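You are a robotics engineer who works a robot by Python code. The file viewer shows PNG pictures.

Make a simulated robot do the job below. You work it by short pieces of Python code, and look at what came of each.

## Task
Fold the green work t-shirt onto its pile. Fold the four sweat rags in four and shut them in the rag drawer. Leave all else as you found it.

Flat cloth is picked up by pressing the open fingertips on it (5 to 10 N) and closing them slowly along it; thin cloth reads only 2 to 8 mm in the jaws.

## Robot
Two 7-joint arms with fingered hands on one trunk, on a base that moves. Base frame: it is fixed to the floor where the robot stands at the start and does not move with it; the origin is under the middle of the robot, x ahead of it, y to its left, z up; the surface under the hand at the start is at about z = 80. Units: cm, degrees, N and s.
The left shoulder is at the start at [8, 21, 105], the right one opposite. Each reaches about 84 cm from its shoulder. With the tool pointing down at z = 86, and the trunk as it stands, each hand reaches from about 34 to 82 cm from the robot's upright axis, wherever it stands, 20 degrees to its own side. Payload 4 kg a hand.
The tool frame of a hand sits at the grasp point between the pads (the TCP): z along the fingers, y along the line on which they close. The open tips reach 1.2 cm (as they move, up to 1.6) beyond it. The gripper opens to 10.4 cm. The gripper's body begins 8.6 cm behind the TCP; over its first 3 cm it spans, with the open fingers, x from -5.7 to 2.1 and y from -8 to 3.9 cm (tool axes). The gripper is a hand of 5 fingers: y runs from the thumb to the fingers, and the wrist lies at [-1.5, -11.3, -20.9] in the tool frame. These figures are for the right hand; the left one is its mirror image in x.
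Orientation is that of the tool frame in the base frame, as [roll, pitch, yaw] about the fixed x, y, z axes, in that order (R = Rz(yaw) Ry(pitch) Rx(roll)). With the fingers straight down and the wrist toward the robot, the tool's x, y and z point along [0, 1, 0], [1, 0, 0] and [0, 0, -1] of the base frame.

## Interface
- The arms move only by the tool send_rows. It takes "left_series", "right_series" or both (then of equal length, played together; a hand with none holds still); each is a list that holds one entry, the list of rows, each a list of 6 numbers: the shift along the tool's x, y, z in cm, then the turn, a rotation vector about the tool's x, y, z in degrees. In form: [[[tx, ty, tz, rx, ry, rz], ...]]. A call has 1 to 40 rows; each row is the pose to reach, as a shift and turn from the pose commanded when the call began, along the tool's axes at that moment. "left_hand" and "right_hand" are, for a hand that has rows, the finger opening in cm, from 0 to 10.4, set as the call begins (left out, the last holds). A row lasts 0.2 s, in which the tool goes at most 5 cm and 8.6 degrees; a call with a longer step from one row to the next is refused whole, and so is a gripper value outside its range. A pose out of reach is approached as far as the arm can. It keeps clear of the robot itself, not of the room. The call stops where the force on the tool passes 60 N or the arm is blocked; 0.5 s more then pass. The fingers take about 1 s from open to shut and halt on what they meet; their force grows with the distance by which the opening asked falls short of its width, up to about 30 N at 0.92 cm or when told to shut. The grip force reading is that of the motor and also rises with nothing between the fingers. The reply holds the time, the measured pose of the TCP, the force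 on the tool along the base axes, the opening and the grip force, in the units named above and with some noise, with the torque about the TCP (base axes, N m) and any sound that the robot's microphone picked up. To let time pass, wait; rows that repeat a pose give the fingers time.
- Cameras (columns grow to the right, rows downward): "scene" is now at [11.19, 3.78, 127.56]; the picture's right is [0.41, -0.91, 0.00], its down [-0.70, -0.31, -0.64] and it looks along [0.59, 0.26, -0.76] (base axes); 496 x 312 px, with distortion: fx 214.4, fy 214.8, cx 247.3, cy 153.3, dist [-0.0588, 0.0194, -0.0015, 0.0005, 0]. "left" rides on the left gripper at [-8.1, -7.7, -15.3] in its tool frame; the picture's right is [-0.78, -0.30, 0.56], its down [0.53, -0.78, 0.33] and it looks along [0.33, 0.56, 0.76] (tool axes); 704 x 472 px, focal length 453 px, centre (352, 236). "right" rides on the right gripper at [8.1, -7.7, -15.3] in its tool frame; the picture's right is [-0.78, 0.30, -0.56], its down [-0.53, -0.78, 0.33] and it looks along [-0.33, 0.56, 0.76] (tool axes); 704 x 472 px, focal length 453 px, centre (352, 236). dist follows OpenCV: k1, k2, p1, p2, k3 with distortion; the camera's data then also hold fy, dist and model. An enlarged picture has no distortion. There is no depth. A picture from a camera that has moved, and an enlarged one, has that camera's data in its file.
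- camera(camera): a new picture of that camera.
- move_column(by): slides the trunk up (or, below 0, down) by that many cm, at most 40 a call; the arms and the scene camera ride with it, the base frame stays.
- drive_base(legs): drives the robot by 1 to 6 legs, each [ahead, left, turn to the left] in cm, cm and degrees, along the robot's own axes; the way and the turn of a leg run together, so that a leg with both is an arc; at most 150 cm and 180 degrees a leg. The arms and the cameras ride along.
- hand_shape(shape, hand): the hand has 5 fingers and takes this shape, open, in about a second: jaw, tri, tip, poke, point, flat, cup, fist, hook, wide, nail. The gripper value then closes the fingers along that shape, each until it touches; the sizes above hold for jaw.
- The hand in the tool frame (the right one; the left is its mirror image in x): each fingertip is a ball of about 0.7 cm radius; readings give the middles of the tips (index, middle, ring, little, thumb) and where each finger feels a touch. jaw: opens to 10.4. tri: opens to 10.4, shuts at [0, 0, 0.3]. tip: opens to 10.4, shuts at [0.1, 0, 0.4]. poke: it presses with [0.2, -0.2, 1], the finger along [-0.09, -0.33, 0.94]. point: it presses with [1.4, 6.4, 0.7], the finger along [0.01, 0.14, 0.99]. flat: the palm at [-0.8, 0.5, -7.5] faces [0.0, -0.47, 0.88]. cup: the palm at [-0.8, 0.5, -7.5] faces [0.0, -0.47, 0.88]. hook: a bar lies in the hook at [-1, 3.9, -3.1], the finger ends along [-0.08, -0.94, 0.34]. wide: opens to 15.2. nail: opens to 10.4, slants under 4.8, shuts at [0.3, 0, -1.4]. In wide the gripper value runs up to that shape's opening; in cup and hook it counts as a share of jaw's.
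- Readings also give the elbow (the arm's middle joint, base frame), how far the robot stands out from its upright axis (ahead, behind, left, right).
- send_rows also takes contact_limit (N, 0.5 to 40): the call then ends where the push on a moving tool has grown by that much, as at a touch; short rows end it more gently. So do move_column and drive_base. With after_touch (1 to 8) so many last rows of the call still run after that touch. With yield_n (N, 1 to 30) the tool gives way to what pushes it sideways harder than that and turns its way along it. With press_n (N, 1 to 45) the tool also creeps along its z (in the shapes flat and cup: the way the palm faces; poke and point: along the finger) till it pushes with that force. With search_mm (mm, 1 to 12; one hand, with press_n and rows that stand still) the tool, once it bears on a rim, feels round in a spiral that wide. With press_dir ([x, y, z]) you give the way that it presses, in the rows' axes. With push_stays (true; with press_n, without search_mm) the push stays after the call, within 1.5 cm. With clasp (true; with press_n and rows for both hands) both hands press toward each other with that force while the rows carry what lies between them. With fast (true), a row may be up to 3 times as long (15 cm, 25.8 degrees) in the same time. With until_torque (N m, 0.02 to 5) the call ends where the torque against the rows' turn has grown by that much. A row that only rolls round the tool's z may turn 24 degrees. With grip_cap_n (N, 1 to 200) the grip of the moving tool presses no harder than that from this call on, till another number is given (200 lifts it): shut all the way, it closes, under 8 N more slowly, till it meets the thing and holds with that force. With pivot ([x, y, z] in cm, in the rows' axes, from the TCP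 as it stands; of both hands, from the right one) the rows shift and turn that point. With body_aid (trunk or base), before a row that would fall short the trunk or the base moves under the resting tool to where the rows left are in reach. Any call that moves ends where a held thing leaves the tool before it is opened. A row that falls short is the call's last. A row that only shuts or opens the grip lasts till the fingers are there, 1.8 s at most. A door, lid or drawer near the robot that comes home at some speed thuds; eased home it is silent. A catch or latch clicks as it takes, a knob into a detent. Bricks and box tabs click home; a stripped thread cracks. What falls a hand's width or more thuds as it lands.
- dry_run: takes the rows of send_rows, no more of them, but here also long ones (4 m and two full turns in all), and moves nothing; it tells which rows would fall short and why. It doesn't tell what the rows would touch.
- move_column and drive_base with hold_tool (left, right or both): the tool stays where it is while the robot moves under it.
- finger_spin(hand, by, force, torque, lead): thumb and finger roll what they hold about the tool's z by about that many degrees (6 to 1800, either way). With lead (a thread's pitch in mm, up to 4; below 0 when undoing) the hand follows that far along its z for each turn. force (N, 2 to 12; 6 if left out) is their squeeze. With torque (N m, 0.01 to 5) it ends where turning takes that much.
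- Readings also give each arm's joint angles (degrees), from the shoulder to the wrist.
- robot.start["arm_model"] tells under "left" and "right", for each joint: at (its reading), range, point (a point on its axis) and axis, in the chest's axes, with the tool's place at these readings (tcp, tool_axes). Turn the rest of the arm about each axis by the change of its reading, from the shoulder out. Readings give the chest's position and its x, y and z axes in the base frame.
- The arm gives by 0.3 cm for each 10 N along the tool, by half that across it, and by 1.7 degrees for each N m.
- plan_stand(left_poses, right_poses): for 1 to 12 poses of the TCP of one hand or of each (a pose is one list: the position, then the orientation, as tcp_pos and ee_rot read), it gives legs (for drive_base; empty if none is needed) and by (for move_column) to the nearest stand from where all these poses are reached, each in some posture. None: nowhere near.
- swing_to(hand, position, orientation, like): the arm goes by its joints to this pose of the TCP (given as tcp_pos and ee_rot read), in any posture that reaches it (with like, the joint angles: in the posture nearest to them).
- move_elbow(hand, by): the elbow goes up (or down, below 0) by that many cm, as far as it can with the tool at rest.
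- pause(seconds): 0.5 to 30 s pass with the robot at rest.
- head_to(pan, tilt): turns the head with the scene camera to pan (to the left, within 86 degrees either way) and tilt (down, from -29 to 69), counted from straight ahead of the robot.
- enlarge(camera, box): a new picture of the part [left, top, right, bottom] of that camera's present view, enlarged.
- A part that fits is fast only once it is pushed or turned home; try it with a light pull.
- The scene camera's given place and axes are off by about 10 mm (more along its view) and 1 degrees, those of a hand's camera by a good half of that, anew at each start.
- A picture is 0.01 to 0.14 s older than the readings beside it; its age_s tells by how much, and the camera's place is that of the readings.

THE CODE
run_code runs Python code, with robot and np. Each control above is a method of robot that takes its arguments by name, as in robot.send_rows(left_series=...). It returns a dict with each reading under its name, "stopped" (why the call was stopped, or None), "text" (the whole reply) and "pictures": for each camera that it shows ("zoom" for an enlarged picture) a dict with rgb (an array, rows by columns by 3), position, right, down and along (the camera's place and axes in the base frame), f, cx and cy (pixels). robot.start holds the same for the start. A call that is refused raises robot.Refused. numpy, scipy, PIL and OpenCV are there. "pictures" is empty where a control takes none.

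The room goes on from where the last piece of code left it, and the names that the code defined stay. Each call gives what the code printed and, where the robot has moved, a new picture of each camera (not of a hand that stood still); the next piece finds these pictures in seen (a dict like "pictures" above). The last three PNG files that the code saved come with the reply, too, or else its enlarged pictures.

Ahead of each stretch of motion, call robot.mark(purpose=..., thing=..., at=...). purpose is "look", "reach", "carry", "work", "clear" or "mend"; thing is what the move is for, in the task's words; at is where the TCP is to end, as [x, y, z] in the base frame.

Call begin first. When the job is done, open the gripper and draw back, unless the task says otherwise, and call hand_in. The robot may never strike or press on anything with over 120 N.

Request:
begin()

```text
The code runs in /workdir/runs/start0.
clock: 0.0
left_tcp_pos: [38.48, 40.25, 100.63]
left_ee_rot: [-179.9, 0.1, 89.9]
left_wrist_force: [-0.2, 0.0, -0.1]
left_moment: [-0.04, -0.02, 0.01]
left_gripper_width: 10.37
left_grasp_force: 0.1
left_shape: jaw
left_fingertips: [[-0.6, 5.79, 0.35], [1.07, 5.83, 0.36], [2.79, 6.04, 0.02], [4.29, 5.7, -1.93], [0.02, -5.93, 0.21]]
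left_joint angles: [75.4, 74.8, -30.2, 107.0, 74.5, -115.3, 11.8]
left_elbow: [14.15, 48.73, 95.62]
right_tcp_pos: [41.97, 8.09, 91.99]
right_ee_rot: [-179.8, 0.2, 90.0]
right_wrist_force: [-0.4, -0.3, 0.3]
right_moment: [-0.01, -0.03, 0.0]
right_gripper_width: 10.36
right_grasp_force: 0.1
right_shape: jaw
right_fingertips: [[0.54, 5.77, 0.28], [-1.02, 5.87, 0.4], [-2.77, 5.92, -0.06], [-4.34, 5.72, -1.92], [0.04, -5.91, 0.25]]
right_joint angles: [-62.4, 54.9, 15.3, 98.1, -45.5, -115.3, 17.0]
right_elbow: [18.41, 0.02, 86.08]
trunk travel left (down, up): [-42.5, 41.5]
robot x, y, heading: [0.32, 0.14, 0.0]
stands out: [49.6, 27.0, 55.5, 29.8]
chest position: [0.21, 0.31, 105.06]
chest axes: [[1.0, 0.0, -0.0019], [0.0, 1.0, -0.002], [0.0019, 0.002, 1.0]]
head pan, tilt: [23.9, 49.7]
at 0 s; pictures: scene, right, left
```

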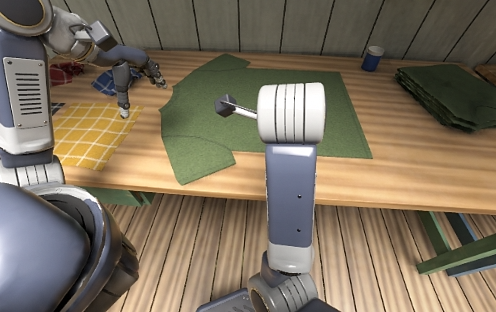

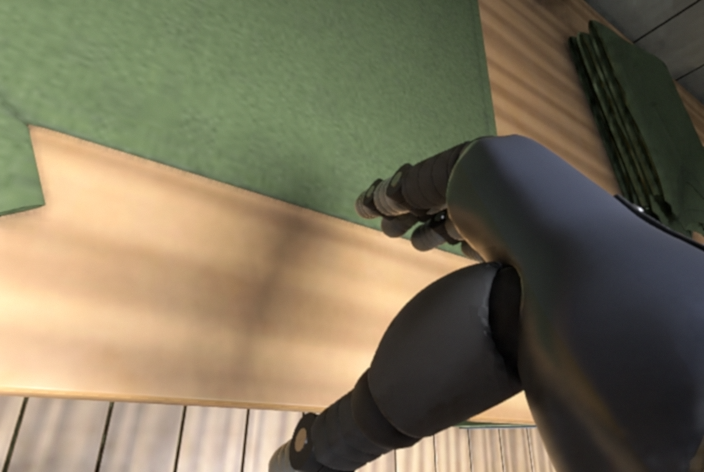

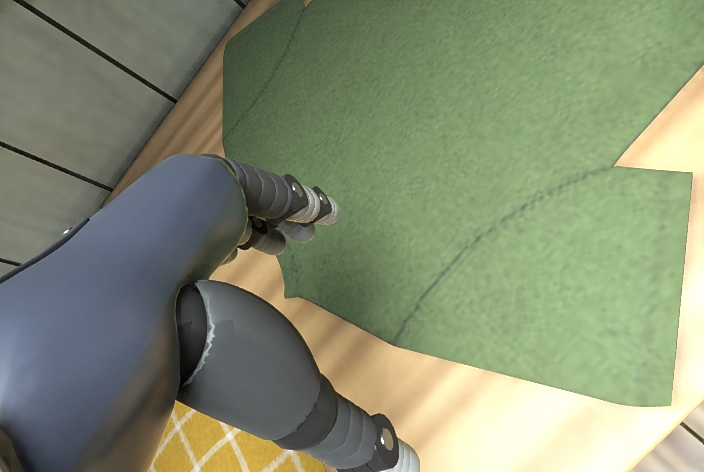

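```python
import json
print(robot.start.keys())
print({k:(v if k!='rgb' else v.shape) for k,v in robot.start['pictures']['scene'].items()})
print(robot.start['arm_model'])
from PIL import Image
r=robot.enlarge(camera='scene',box=[0,30,200,220])
print(r['text'])
r=robot.enlarge(camera='scene',box=[330,30,496,160])
r=robot.enlarge(camera='scene',box=[140,30,390,220])
```

```text
dict_keys(['stopped', 'text', 'clock', 'left_tcp_pos', 'left_ee_rot', 'left_wrist_force', 'left_moment', 'left_gripper_width', 'left_grasp_force', 'left_shape', 'left_fingertips', 'left_joint angles', 'left_elbow', 'right_tcp_pos', 'right_ee_rot', 'right_wrist_force', 'right_moment', 'right_gripper_width', 'right_grasp_force', 'right_shape', 'right_fingertips', 'right_joint angles', 'right_elbow', 'trunk travel left (down, up)', 'robot x, y, heading', 'stands out', 'chest position', 'chest axes', 'head pan, tilt', 'pictures', 'arm_model'])
{'position': array([ 11.19,   3.78, 127.56]), 'right': array([ 0.4053, -0.9142,  0.001 ]), 'down': array([-0.6984, -0.3104, -0.6449]), 'along': array([ 0.5899,  0.2607, -0.7643]), 'f': 214.4, 'cx': 247.3, 'cy': 153.3, 'fy': 214.8, 'dist': array([-0.0588,  0.0194, -0.0015,  0.0005,  0.    ]), 'model': 'radial', 'age_s': 0.031, 'rgb': (312, 496, 3)}
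{'left': {'at': [75.44, 74.82, -30.22, 107.01, 74.52, -115.3, 11.76], 'range': [[-107.0, 107.0], [-66.0, 124.0], [-147.0, 147.0], [2.0, 147.0], [-164.0, 164.0], [-115.0, 115.0], [-172.0, 172.0]], 'point': [[7.79, 20.78, 7.07], [7.8, 20.79, 0.07], [9.99, 29.21, -2.27], [14.01, 48.65, -9.39], [17.53, 45.02, -0.99], [26.66, 41.22, 16.85], [30.88, 41.23, 11.27]], 'axis': [[-0.0019, -0.002, 1.0], [0.9679, -0.2514, 0.0013], [-0.2431, -0.9346, 0.2596], [0.8042, -0.3438, -0.4849], [-0.4476, 0.1865, -0.8746], [-0.1624, -0.9787, -0.1256], [-0.6037, -0.0021, 0.7972]], 'slides': [False, False, False, False, False, False, False], 'tcp': [38.05, 39.77, -4.05], 'tool_axes': [[-0.0001, 1.0, 0.0026], [1.0, 0.0001, 0.0023], [0.0023, 0.0026, -1.0]]}, 'right': {'at': [-62.38, 54.91, 15.29, 98.08, -45.46, -115.31, 16.99], 'range': [[-107.0, 107.0], [-66.0, 124.0], [-147.0, 147.0], [2.0, 147.0], [-164.0, 164.0], [-115.0, 115.0], [-172.0, 172.0]], 'point': [[7.79, -21.22, 6.98], [7.8, -21.21, -0.02], [11.23, -14.67, -5.17], [18.24, -0.16, -18.78], [21.48, 0.82, -9.58], [30.27, 6.15, 8.04], [34.5, 6.17, 2.46]], 'axis': [[0.0019, 0.002, -1.0], [0.886, -0.4636, 0.0008], [0.3804, 0.7261, -0.5727], [0.7848, -0.5811, -0.2155], [0.4309, 0.2617, 0.8636], [0.233, -0.9568, 0.1737], [0.6039, 0.0024, -0.7971]], 'slides': [False, False, False, False, False, False, False], 'tcp': [41.67, 7.72, -12.85], 'tool_axes': [[-0.0001, 1.0, 0.0029], [1.0, 0.0001, 0.0026], [0.0026, 0.0029, -1.0]]}}
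1.57 times; it has an f, cx and cy of its own
at 0 s; pictures: 002_zoom.png, 003_zoom.png, 004_zoom.png
```

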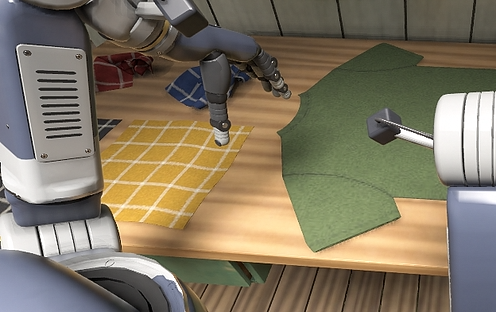

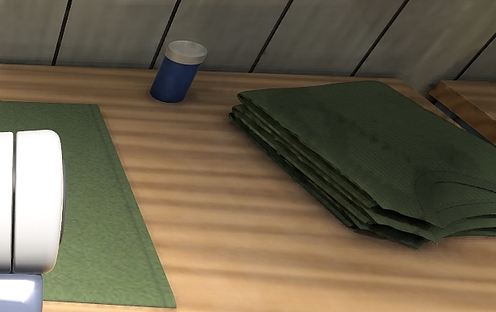

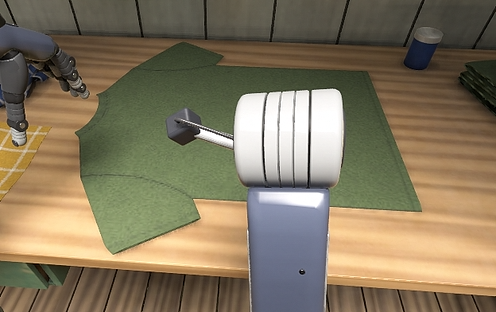

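```python
import cv2, numpy as np
from scipy.spatial.transform import Rotation as Rot
from PIL import Image
np.set_printoptions(precision=2,suppress=True,linewidth=160)
def ray(p,u,v):
    f=p['f'];fy=p.get('fy',f)
    if p.get('dist') is not None and np.any(p['dist']):
        K=np.array([[f,0,p['cx']],[0,fy,p['cy']],[0,0,1]])
        x,y=cv2.undistortPointsIter(np.array([[[u,v]]],float),K,np.array(p['dist'],float),None,None,(3,50,1e-9))[0,0]
    else:
        x=(u-p['cx'])/f;y=(v-p['cy'])/fy
    d=np.array(p['right'])*x+np.array(p['down'])*y+np.array(p['along'])
    return d/np.linalg.norm(d)
def onz(p,u,v,z=80):
    d=ray(p,u,v);o=np.array(p['position'],float)
    return o+d*(z-o[2])/d[2]
def proj(p,P):
    P=np.atleast_2d(np.array(P,float))-p['position']
    c=np.stack([P@p['right'],P@p['down'],P@p['along']],1)
    x=c[:,0]/c[:,2];y=c[:,1]/c[:,2]
    if p.get('dist') is not None:
        k1,k2,p1,p2,k3=p['dist'];r2=x*x+y*y
        g=1+k1*r2+k2*r2**2+k3*r2**3
        x,y=x*g+2*p1*x*y+p2*(r2+2*x*x),y*g+p1*(r2+2*y*y)+2*p2*x*y
    return np.stack([x*p['f']+p['cx'],y*p.get('fy',p['f'])+p['cy']],1)
def save(p,name,s=2):
    im=p['rgb'] if isinstance(p,dict) else p
    Image.fromarray(cv2.resize(im,None,fx=s,fy=s,interpolation=cv2.INTER_CUBIC)).save(name)
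S0=robot.start['pictures']['scene'];L0=robot.start['pictures']['left'];R0=robot.start['pictures']['right']
for n,uv in dict(hemN=(372,158),hemF=(340,72),slvN=(181,184),slvN2=(235,164),edge1=(70,184),edge2=(490,213),back1=(160,50),back2=(440,60),cup=(368,70)).items(): print(n,onz(S0,*uv))
robot.mark(purpose='look',thing='bench, rags, rag drawer and pile',at=[42,8,92])
r=robot.head_to(pan=62,tilt=42);print(r['text'])
S1=robot.camera(camera='scene')['pictures']['scene'];save(S1,'a.png')
r=robot.head_to(pan=-25,tilt=42)
S2=robot.camera(camera='scene')['pictures']['scene'];save(S2,'b.png')
```

```text
hemN [ 60.92 -13.79  80.  ]
hemF [106.69   1.78  80.  ]
slvN [31.32 31.55 80.  ]
slvN2 [42.95 21.56 80.  ]
edge1 [18.83 58.88 80.  ]
edge2 [ 54.39 -41.79  80.  ]
back1 [92.14 87.82 80.  ]
back2 [140.15 -41.83  80.  ]
cup [114.06  -9.56  80.  ]
clock: 1.4
left_tcp_pos: [38.46, 40.24, 100.64]
left_ee_rot: [-179.9, 0.1, 89.9]
left_wrist_force: [-0.9, -0.1, 0.3]
left_moment: [0.02, 0.03, 0.0]
left_gripper_width: 10.37
left_grasp_force: 0.0
left_shape: jaw
left_fingertips: [[-0.6, 5.79, 0.35], [1.07, 5.83, 0.36], [2.79, 6.04, 0.02], [4.29, 5.7, -1.93], [0.02, -5.93, 0.21]]
left_joint angles: [75.4, 74.8, -30.2, 107.0, 74.6, -115.4, 11.8]
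left_elbow: [14.15, 48.73, 95.62]
right_tcp_pos: [41.97, 8.13, 91.97]
right_ee_rot: [-179.8, 0.2, 90.0]
right_wrist_force: [0.0, -0.3, 0.1]
right_moment: [-0.01, 0.03, 0.06]
right_gripper_width: 10.36
right_grasp_force: 0.0
right_shape: jaw
right_fingertips: [[0.54, 5.77, 0.28], [-1.02, 5.87, 0.4], [-2.77, 5.92, -0.06], [-4.34, 5.72, -1.92], [0.04, -5.91, 0.25]]
right_joint angles: [-62.4, 54.9, 15.3, 97.9, -45.5, -115.3, 17.0]
right_elbow: [18.41, 0.02, 86.08]
trunk travel left (down, up): [-42.5, 41.5]
robot x, y, heading: [0.32, 0.14, 0.0]
stands out: [49.6, 27.0, 55.5, 29.8]
chest position: [0.2, 0.31, 105.06]
chest axes: [[1.0, 0.0, -0.0018], [0.0, 1.0, -0.002], [0.0018, 0.002, 1.0]]
head pan, tilt: [62.0, 42.0]
at 3 s; pictures: scene, a.png, b.png
```

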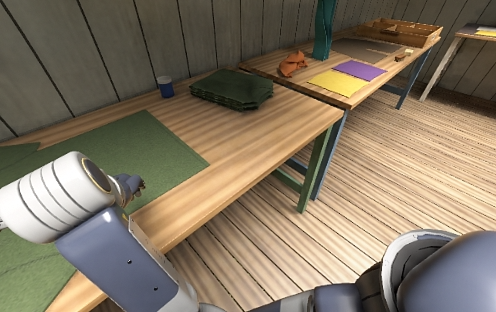

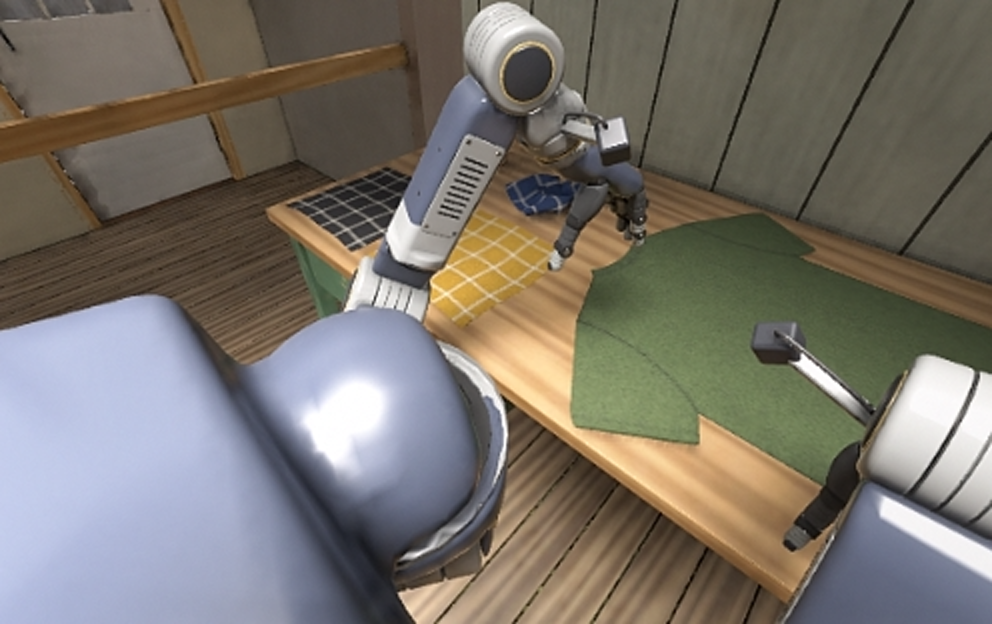

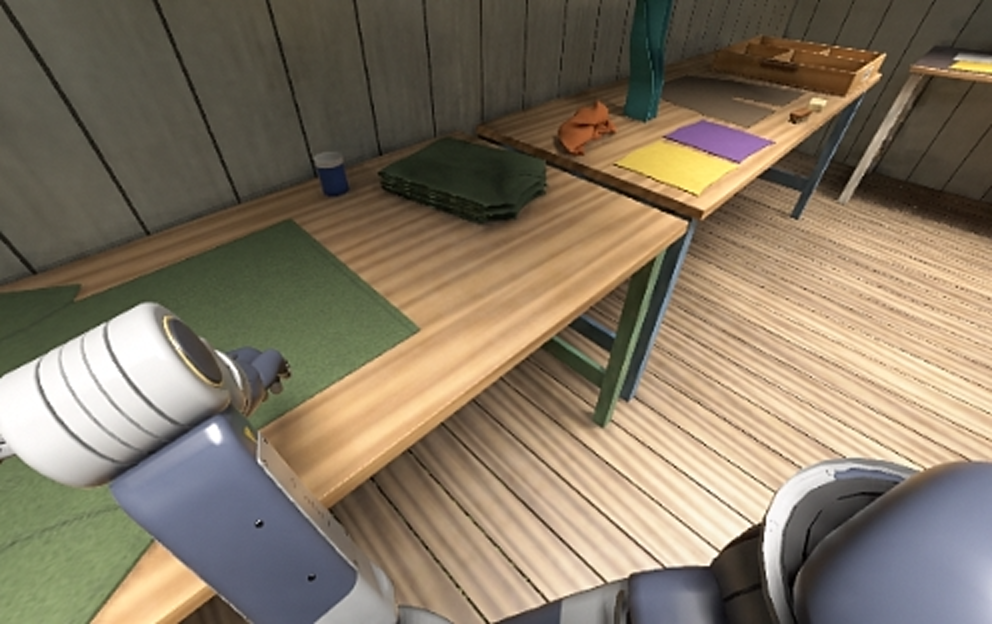

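```python
Z=robot.enlarge(camera='scene',box=[180,55,290,125])['pictures']['zoom'];save(Z,'a.png')
Zp=Z
Z=robot.enlarge(camera='scene',box=[260,10,460,135])['pictures']['zoom'];save(Z,'b.png')
```

```text
at 3 s; pictures: a.png, b.png
```

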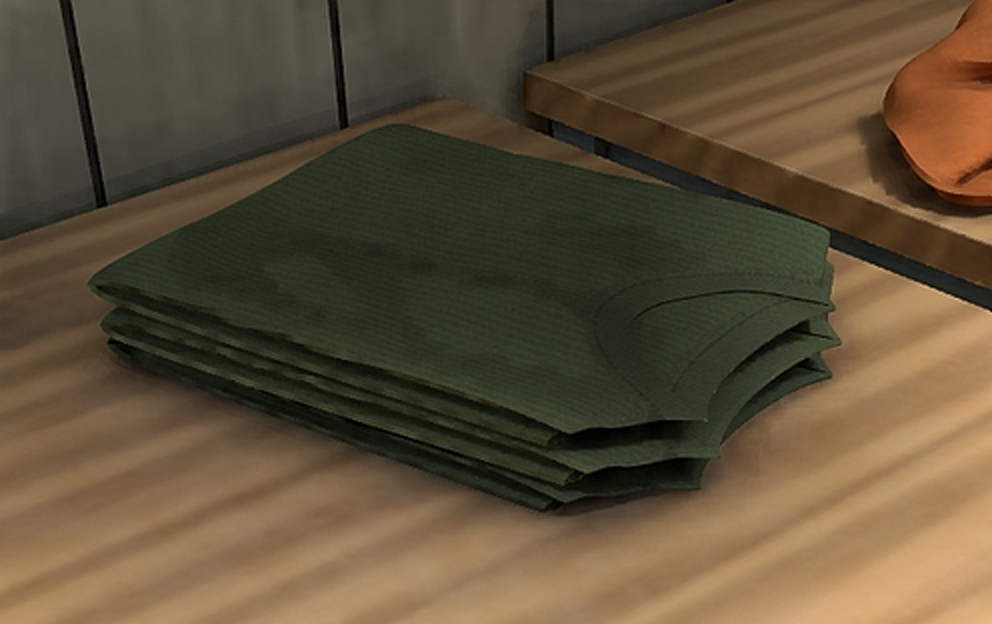

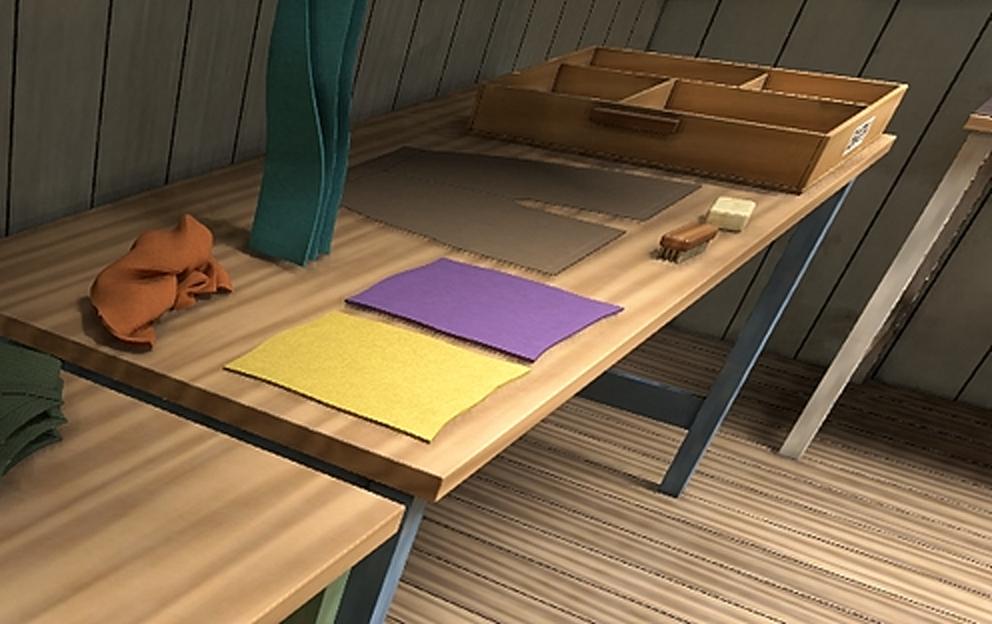

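```python
TH=np.radians(19.45)
# bench frame: a into the bench (0 at front edge), b along it to the left
EA=np.array([np.cos(TH),np.sin(TH),0]);EB=np.array([-np.sin(TH),np.cos(TH),0])
A0=np.array([18.83,58.88,0])@EA
print(A0)
def B2W(a,b,z): return EA*(a+A0)+EB*b+np.array([0,0,z])
def W2B(P): P=np.array(P,float); return np.array([P@EA-A0,P@EB,P[2]])
def ortho(p,a0,a1,b0,b1,z=80,s=6,grid=10):
    H=int((a1-a0)*s);W=int((b1-b0)*s)
    aa,bb=np.meshgrid(a1-(np.arange(H)+.5)/s,b1-(np.arange(W)+.5)/s,indexing='ij')
    P=(aa[...,None]+A0)*EA+bb[...,None]*EB+np.array([0,0,z])
    P=P.reshape(-1,3)
    uv=proj(p,P)
    dd=(P-p['position'])@p['along']
    c=(P-p['position']);rr=np.hypot(c@p['right'],c@p['down'])/np.maximum(dd,1e-3)
    uv[(dd<=0)|(rr>1.7)]=-10
    uv=uv.reshape(H,W,2).astype(np.float32)
    im=cv2.remap(p['rgb'],uv[...,0],uv[...,1],cv2.INTER_CUBIC)
    im=np.ascontiguousarray(im)
    if grid:
        ov=im.copy()
        for a in range(int(np.ceil(a0/grid))*grid,int(a1)+1,grid):
            y=int((a1-a)*s);cv2.line(ov,(0,y),(W,y),(255,255,255),1)
        for b in range(int(np.ceil(b0/grid))*grid,int(b1)+1,grid):
            x=int((b1-b)*s);cv2.line(ov,(x,0),(x,H),(255,255,255),1)
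        im=cv2.addWeighted(im,0.7,ov,0.3,0)
        for a in range(int(np.ceil(a0/grid))*grid,int(a1)+1,grid):
            cv2.putText(im,str(a),(2,int((a1-a)*s)-2),0,0.4,(0,255,255),1)
        for b in range(int(np.ceil(b0/grid))*grid,int(b1)+1,grid):
            cv2.putText(im,str(b),(int((b1-b)*s)+2,H-4),0,0.4,(0,255,255),1)
    return im
save(ortho(S0,-10,90,-100,110,s=5),'a.png',1)
save(ortho(S1,-10,90,-40,170,s=5),'b.png',1)
save(ortho(S2,-10,90,-150,60,s=5),'c.png',1)
for uv in [(90,282),(385,126),(828,228),(555,435),(707,420),(833,305)]:
    print(W2B(onz(Zp,uv[0]/2,uv[1]/2,85)))
for uv in [(110,352),(550,512),(700,488),(831,378)]:
    print(W2B(onz(Zp,uv[0]/2,uv[1]/2,80.5)))
```

```text
37.36152284792042
[ 59.9  -54.43  85.  ]
[ 66.2  -79.88  85.  ]
[ 37.04 -88.1   85.  ]
[ 30.65 -61.04  85.  ]
[ 26.67 -67.21  85.  ]
[ 30.5  -80.88  85.  ]
[ 60.5  -55.15  80.5 ]
[ 31.29 -61.2   80.5 ]
[ 27.75 -68.1   80.5 ]
[ 30.74 -81.56  80.5 ]
at 3 s; pictures: a.png, b.png, c.png
```

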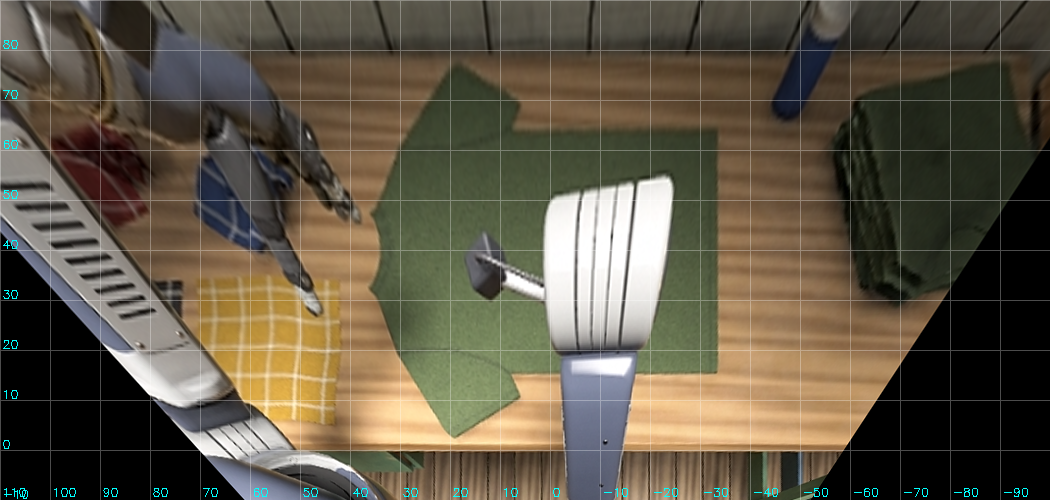

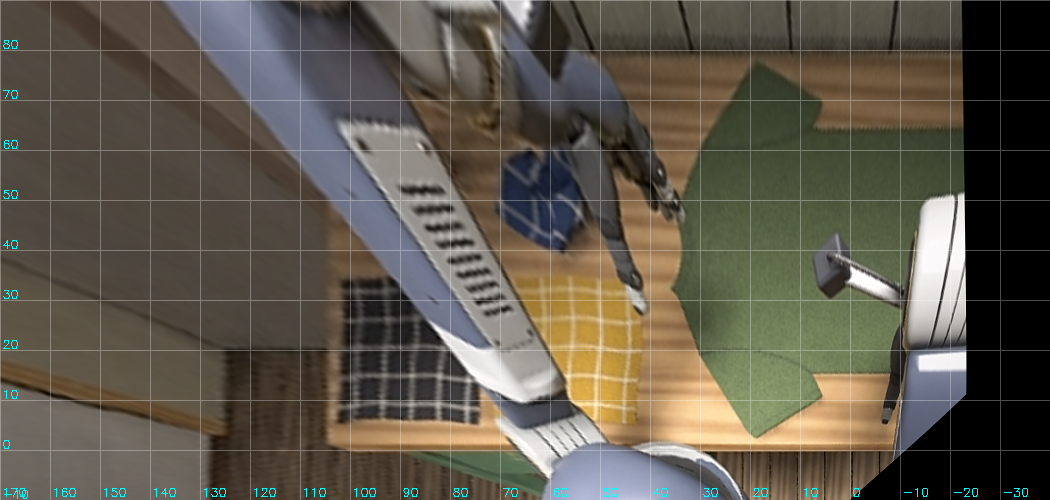

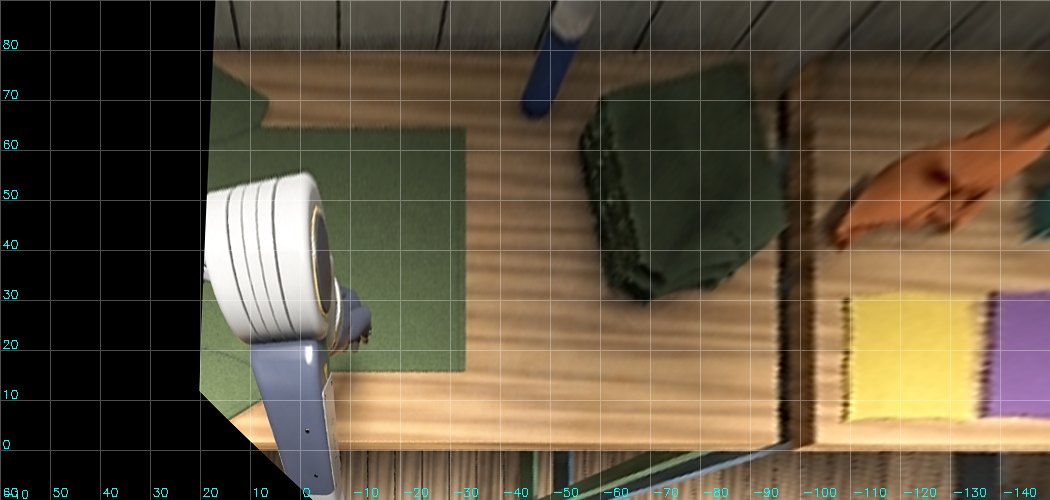

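```python
robot.mark(purpose='look',thing='room between the robot and the bench',at=[42,8,92])
r=robot.head_to(pan=0,tilt=69)
S3=robot.camera(camera='scene')['pictures']['scene'];save(S3,'a.png')
print(S3['position'])
AM=robot.start['arm_model']
def fk(h,q,full=False):
    m=AM[h];R=np.eye(3);t=np.zeros(3);pts=[];axs=[]
    for i in range(7):
        ax=np.array(m['axis'][i]);ax=ax/np.linalg.norm(ax);p=np.array(m['point'][i])
        pts.append(R@p+t);axs.append(R@ax)
        Ri=Rot.from_rotvec(ax*np.radians(q[i]-m['at'][i])).as_matrix()
        t=R@(p-Ri@p)+t;R=R@Ri
    P=R@np.array(m['tcp'])+t;T=R@np.array(m['tool_axes']).T
    return (P,T,np.array(pts),np.array(axs)) if full else (P,T)
for h in AM:
    P,T,pts,axs=fk(h,[0,0,0,2,0,0,0],True);print(h,P,'\n',T,'\n',pts,'\n',axs)
```

```text
[  9.38   0.24 125.09]
left [  6.28  19.46 -83.49] 
 [[-0.    0.82 -0.57]
 [ 1.    0.    0.  ]
 [ 0.   -0.57 -0.82]] 
 [[  7.79  20.78   7.07]
 [  7.8   20.8    0.07]
 [  7.81  20.81  -8.94]
 [  5.85  20.86 -29.94]
 [  8.2   20.87 -39.46]
 [  8.95  20.92 -59.84]
 [  9.2   20.93 -66.83]] 
 [[-0.   -0.    1.  ]
 [ 0.   -1.   -0.  ]
 [-0.   -0.    1.  ]
 [ 0.   -1.   -0.  ]
 [-0.04 -0.    1.  ]
 [ 0.   -1.   -0.  ]
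 [-0.04 -0.    1.  ]]
right [  6.3  -19.53 -83.58] 
 [[ 0.    0.82 -0.57]
 [ 1.    0.    0.  ]
 [ 0.   -0.57 -0.82]] 
 [[  7.79 -21.22   6.98]
 [  7.8  -21.2   -0.02]
 [  7.82 -21.19  -9.02]
 [  5.86 -21.15 -30.02]
 [  8.21 -21.12 -39.54]
 [  8.96 -21.09 -59.93]
 [  9.22 -21.07 -66.93]] 
 [[ 0.    0.   -1.  ]
 [-0.   -1.   -0.  ]
 [ 0.    0.   -1.  ]
 [-0.   -1.   -0.  ]
 [ 0.04  0.   -1.  ]
 [-0.   -1.   -0.  ]
 [ 0.04  0.   -1.  ]]
at 5 s; pictures: scene, a.png
```

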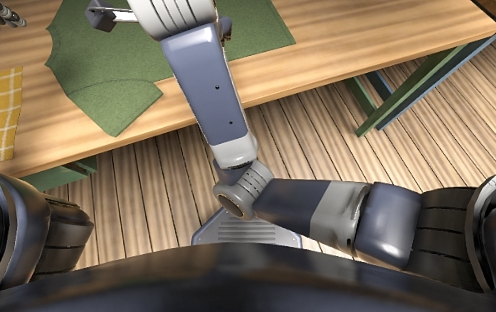

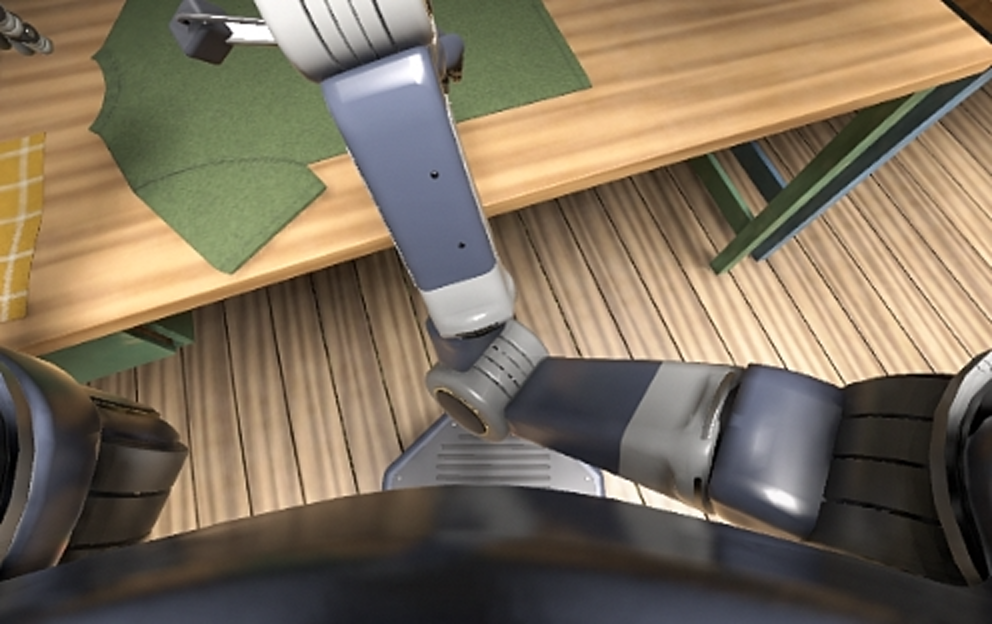

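```python
Z=robot.enlarge(camera='left',box=[500,130,704,430])['pictures']['zoom'];save(Z,'a.png',1.5)
Z=robot.enlarge(camera='left',box=[200,170,420,360])['pictures']['zoom'];save(Z,'b.png',1.5)
L1=robot.camera(camera='left')['pictures']['left'];R1=robot.camera(camera='right')['pictures']['right']
save(np.hstack([ortho(L1,-5,85,-10,50,s=8),ortho(R1,-5,85,-45,20,s=8)]),'c.png',1)
from scipy.optimize import least_squares
def ik(h,P,T,q0=None,elbow_pref=True):
    rg=np.array(AM[h]['range'],float)
    if q0 is None: q0=np.array([20,60,0,80,0,-70,0.]) if h=='left' else np.array([20,60,0,80,0,-70,0.])
    q0=np.clip(q0,rg[:,0]+1,rg[:,1]-1)
    def f(q):
        p,t=fk(h,q)
        return np.r_[p-P,20*Rot.from_matrix(t@T.T).as_rotvec(),0.002*(q-q0)]
    s=least_squares(f,q0,bounds=(rg[:,0],rg[:,1]))
    return s.x,np.linalg.norm(s.fun[:3]),np.degrees(np.linalg.norm(s.fun[3:6])/20)
def ori(yaw=0,tilt=0,roll=0):
    # in bench frame: yaw 0 = fingers side toward +a; tilt>0 = fingertips point forward (tool +y side); roll>0 = tips point to the left
    R0=np.array([[0,1,0],[1,0,0],[0,0,-1.]]).T
    return Rot.from_euler('z',yaw,degrees=True).as_matrix()@Rot.from_euler('x',roll,degrees=True).as_matrix()@Rot.from_euler('y',-tilt,degrees=True).as_matrix()@R0
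def chk(h,stand,pose,q0=None):
    a,b,hd,zc=stand;Rz=Rot.from_euler('z',-hd,degrees=True).as_matrix()
    P=Rz@(np.array(pose[:3],float)-[a,b,zc]);T=Rz@ori(*pose[3:])
    q,e,er=ik(h,P,T,q0);el=fk(h,q,True)[2][3]
    print(h,pose,'q',np.round(q),'err %.1f %.1f'%(e,er),'elbow',np.round(Rz.T@el+[a,b,zc]))
    return q
for st in [(-37,-7,0,120),(-30,-7,0,122)]:
  print(st)
  for p in [(7,16,81,0,0),(-10,16,86,0,0),(8,16,103,0,-15),(27,16,84,0,0),(27,16,84,0,-20),(27,16,84,0,-35)]: chk('left',st,p)
```

```text
(-37, -7, 0, 120)
left (7, 16, 81, 0, 0) q [ 14.  -1.  -6. 110.   5. -73.  -8.] err 0.0 0.0 elbow [-32.  13.  90.]
left (-10, 16, 86, 0, 0) q [ 16. -38.   5. 142.  16. -69. -20.] err 0.0 0.0 elbow [-48.   8.  98.]
left (8, 16, 103, 0, -15) q [  46.   63.  -51.  107.   53. -115.   34.] err 0.0 0.0 elbow [-12.  34. 105.]
left (27, 16, 84, 0, 0) q [  8.  37.  -6.  68.   6. -68.  -2.] err 0.0 0.0 elbow [-13.  17.  95.]
left (27, 16, 84, 0, -20) q [  5.  55.  -4.  43.   4. -81.  -3.] err 0.0 0.0 elbow [ -6.  16. 101.]
left (27, 16, 84, 0, -35) q [  4.  77.  -0.   2.   0. -77.  -4.] err 0.2 0.6 elbow [ -0.  16. 111.]
(-30, -7, 0, 122)
left (7, 16, 81, 0, 0) q [ 14. -17.  -2. 119.   8. -65. -13.] err 0.0 0.0 elbow [-33.  11.  94.]
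left (-10, 16, 86, 0, 0) q [ 12. -65.  13. 142.  30. -45. -29.] err 0.0 0.0 elbow [-49.   8. 111.]
left (8, 16, 103, 0, -15) q [  58.   60.  -59.  123.   58. -115.   41.] err 0.0 0.0 elbow [-10.  36. 106.]
left (27, 16, 84, 0, 0) q [ 11.  24.  -8.  84.   5. -71.  -3.] err 0.0 0.0 elbow [-12.  16.  94.]
left (27, 16, 84, 0, -20) q [  8.  39.  -6.  66.   5. -88.  -2.] err 0.0 0.0 elbow [-5. 17. 98.]
left (27, 16, 84, 0, -35) q [  6.  52.  -4.  45.   4. -95.  -3.] err 0.0 0.0 elbow [  0.  16. 102.]
at 5 s; pictures: a.png, b.png, c.png
```

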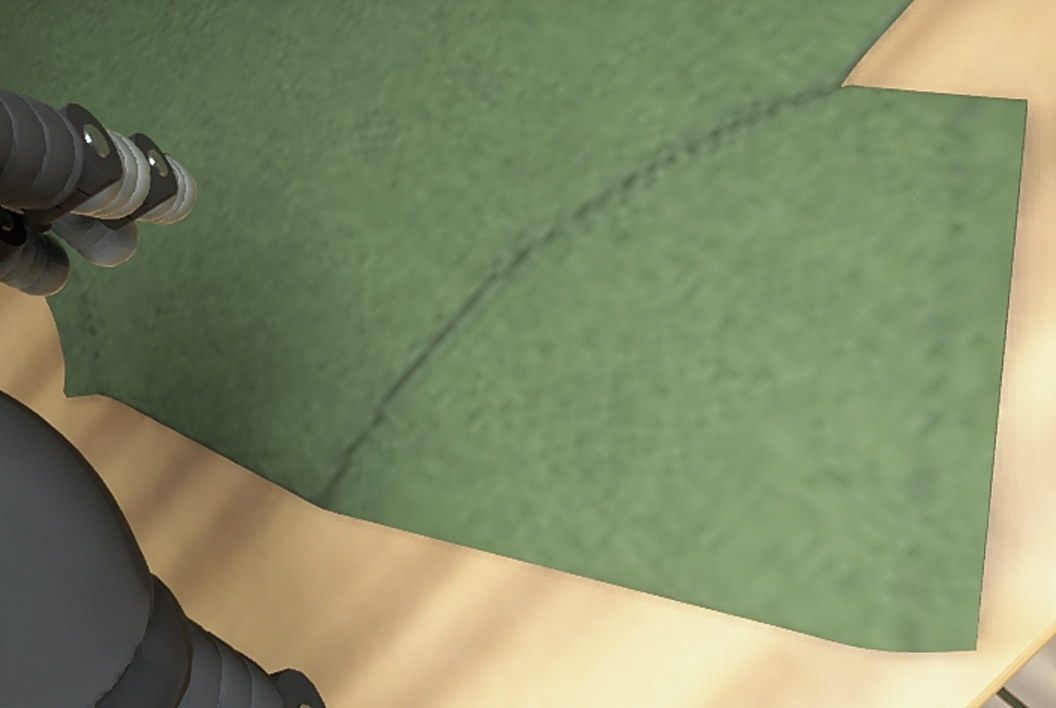

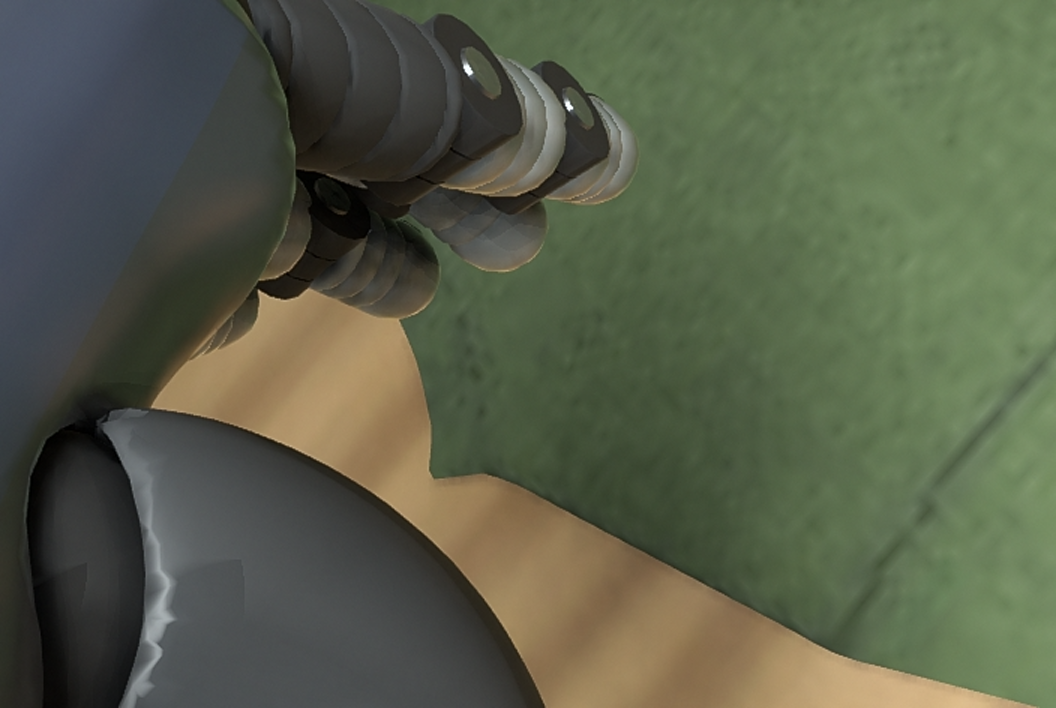

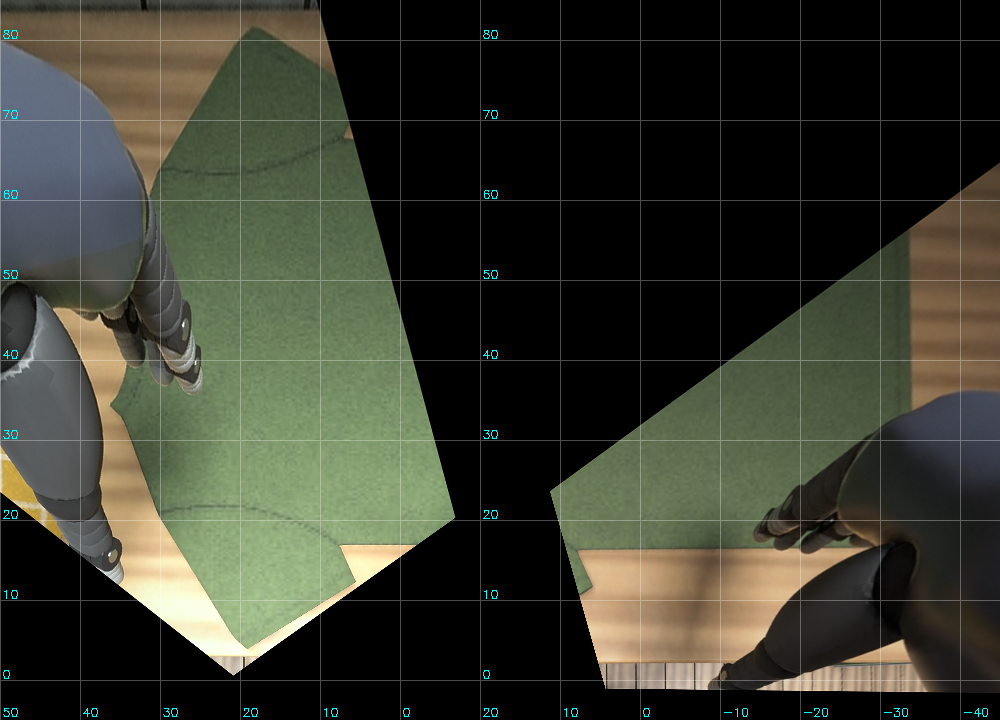

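```python
ST={}
def upd(r):
    global ST
    ST.update({k:v for k,v in r.items() if k not in('pictures',)})
    return r
def rpy(e): return Rot.from_euler('xyz',e,degrees=True).as_matrix()
def RB(): return Rot.from_euler('z',TH).as_matrix()
def show(r=None):
    if r is not None: upd(r)
    s=ST
    x,y,hd=s['robot x, y, heading']
    print('t',s['clock'],'stop',s.get('stopped'),'| base',W2B([x,y,0])[:2],'hd %.1f'%(hd-np.degrees(TH)),'chest z',s['chest position'][2])
    for h in('left','right'):
        print(' ',h,W2B(s[h+'_tcp_pos']),'F',RB().T@np.array(s[h+'_wrist_force']),'w',s[h+'_gripper_width'],'g',s[h+'_grasp_force'],'q',np.round(s[h+'_joint angles']),'el',np.round(W2B(s[h+'_elbow'])))
    if r is not None:
        known=('clock','left_tcp','left_ee','left_wrist','left_moment','left_gripper','left_grasp','left_shape','left_fingertips','left_joint','left_elbow','right_tcp','right_ee','right_wrist','right_moment','right_gripper','right_grasp','right_shape','right_fingertips','right_joint','right_elbow','trunk travel','robot x','stands out','chest','head pan')
        for l in r['text'].split('\n'):
            if not l.startswith(known): print('  >>',l)
def leg_to(a,b,hd=0):
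    x,y,h0=ST['robot x, y, heading'];P=B2W(a,b,0)
    d=Rot.from_euler('z',-h0,degrees=True).as_matrix()@(P-[x,y,0])
    dt=(hd+np.degrees(TH)-h0+180)%360-180;t=np.radians(dt)
    M=np.eye(2) if abs(t)<1e-4 else np.array([[np.sin(t)/t,-(1-np.cos(t))/t],[(1-np.cos(t))/t,np.sin(t)/t]])
    v=np.linalg.solve(M,d[:2]);return [float(v[0]),float(v[1]),float(dt)]
upd(r)
robot.mark(purpose='reach',thing='green work t-shirt',at=list(B2W(8,16,107)))
show(robot.move_column(by=16))
show(robot.drive_base(legs=[leg_to(-35,-7,0)]))
show(robot.head_to(pan=0,tilt=52))
def cam(n='scene'): return robot.camera(camera=n)['pictures'][n]
S4=cam();L4=cam('left');R4=cam('right');ST4=dict(ST)
save(S4,'a.png')
```

```text
t 7.3 stop None | base [-37.01   0.03] hd -19.4 chest z 120.85
  left [ 12.19  25.07 116.54] F [0.04 0.41 0.1 ] w 10.37 g 0.0 q [  75.   75.  -30.  107.   75. -116.   12.] el [ -8.  42. 111.]
  right [  4.93  -6.28 107.92] F [-0.09  0.03 -0.5 ] w 10.36 g 0.2 q [ -62.   55.   15.   98.  -46. -115.   17.] el [-20.  -6. 102.]
t 9.2 stop None | base [-35.59  -6.71] hd 0.4 chest z 120.83
  left [  2.81  33.38 116.6 ] F [ 0.37 -0.45 -0.5 ] w 10.37 g 0.1 q [  75.   75.  -30.  107.   75. -116.   12.] el [-21.  42. 111.]
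  right [  6.68   1.38 107.91] F [-0.67 -0.4  -0.5 ] w 10.36 g 0.2 q [ -62.   55.   15.   98.  -46. -116.   17.] el [-17.  -7. 102.]
t 10.4 stop None | base [-35.59  -6.72] hd 0.4 chest z 120.83
  left [  2.79  33.44 116.59] F [-0.46  0.8   0.3 ] w 10.37 g 0.1 q [  75.   75.  -30.  107.   75. -116.   12.] el [-21.  42. 111.]
  right [  6.67   1.43 107.92] F [-0.12  0.26  0.2 ] w 10.36 g 0.0 q [ -62.   55.   15.   98.  -46. -116.   17.] el [-17.  -7. 102.]
at 10 s; pictures: scene, right, left, a.png
```

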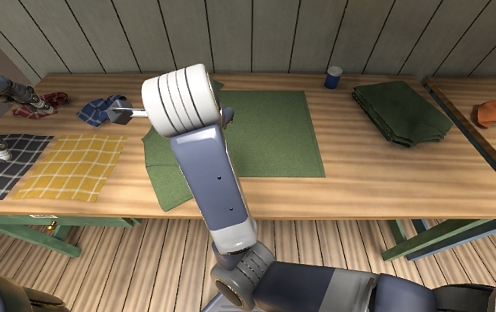

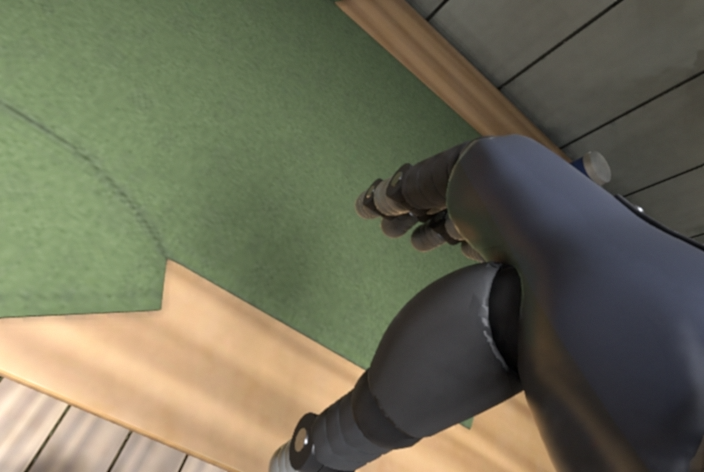

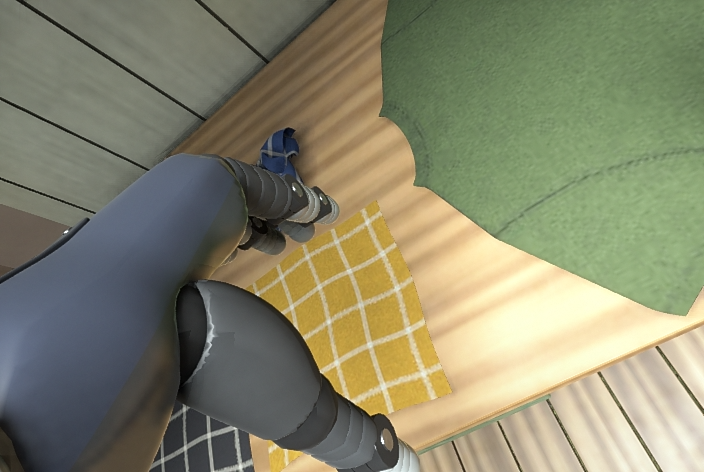

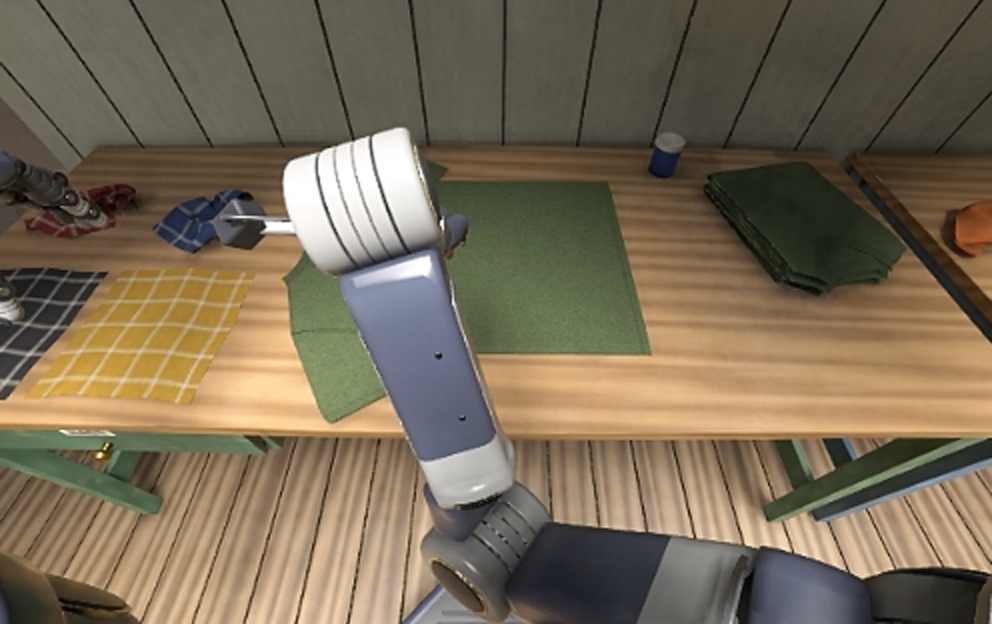

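```python
views=dict(S0=S0,S1=S1,S2=S2,S3=S3,S4=S4,L0=L0,L4=L4,R0=R0,R4=R4)
obs={
'armN':dict(L0=(612,166),R0=(29,124),R4=(167,259),S1=(350,207)),
'slvNlo':dict(L0=(692,173),R0=(45,205),R4=(161,309),S1=(349,221.5),S0=(235.5,164),S3=(163,93.5)),
'slvNtop':dict(L0=(671,405),L4=(686,315),S0=(181.5,184.5),S1=(287,213),S3=(116,136.5),S4=(165,210.5)),
'neckN':dict(L0=(285,297),L4=(415,186),S1=(296,135),S3=(45,64),S4=(142,139)),
'neckF':dict(L4=(381,115),S3=(47,29)),
'hemN':dict(R4=(471,428),S0=(372,158),S2=(209.5,164.5),S3=(295.5,43.5),S4=(325,177)),
'hemF':dict(S0=(340,72),S2=(146,110),S4=(304.5,91)),
'yFR':dict(L4=(378,200),S4=(128,136.5),S3=(23,66)),
'yNR':dict(L4=(452,394),S4=(96,201.5),S3=(12,159.5)),
'slvFtop':dict(L0=(227,41),S0=(224,53.5),S1=(382,106.5)),
}
tiles=[]
for n,o in obs.items():
    row=[]
    for v,(x,y) in o.items():
        im=views[v]['rgb'];s=8 if v[0]=='S' else 4
        M=np.array([[s,0,60-s*x],[0,s,60-s*y]],float)
        t=cv2.warpAffine(im,M,(120,120),flags=cv2.INTER_CUBIC);cv2.drawMarker(t,(60,60),(255,0,0),0,10,1);cv2.putText(t,v+' '+n,(2,10),0,0.35,(0,255,255));row.append(t)
    row+= [np.zeros((120,120,3),np.uint8)]*(6-len(row));tiles.append(np.hstack(row))
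save(np.hstack([np.vstack(tiles[:5]),np.vstack(tiles[5:])]),'a.png',1)
out=[]
for h,p in(('left',L4),('right',R4)):
    T=rpy(ST4[h+'_ee_rot']);P=np.array(ST4[h+'_tcp_pos'])+np.array(ST4[h+'_fingertips'])@T.T
    uv=proj(p,P);im=cv2.resize(p['rgb'],None,fx=2,fy=2,interpolation=cv2.INTER_CUBIC)
    for k,(u,v) in enumerate(uv):
        d=(P[k]-p['position'])@p['along'];cv2.circle(im,(int(2*u+.5),int(2*v+.5)),int(2*0.7*453/d),(255,0,0),1)
    print(uv)
    out.append(im[300:,400:1000])
save(np.hstack(out),'b.png',1)
```

```text
[[330.2  213.62]
 [304.39 231.79]
 [273.75 244.7 ]
 [224.42 253.97]
 [407.1  481.59]]
[[379.87 215.58]
 [402.67 232.24]
 [434.49 247.11]
 [483.94 255.4 ]
 [301.72 479.46]]
at 10 s; pictures: a.png, b.png
```

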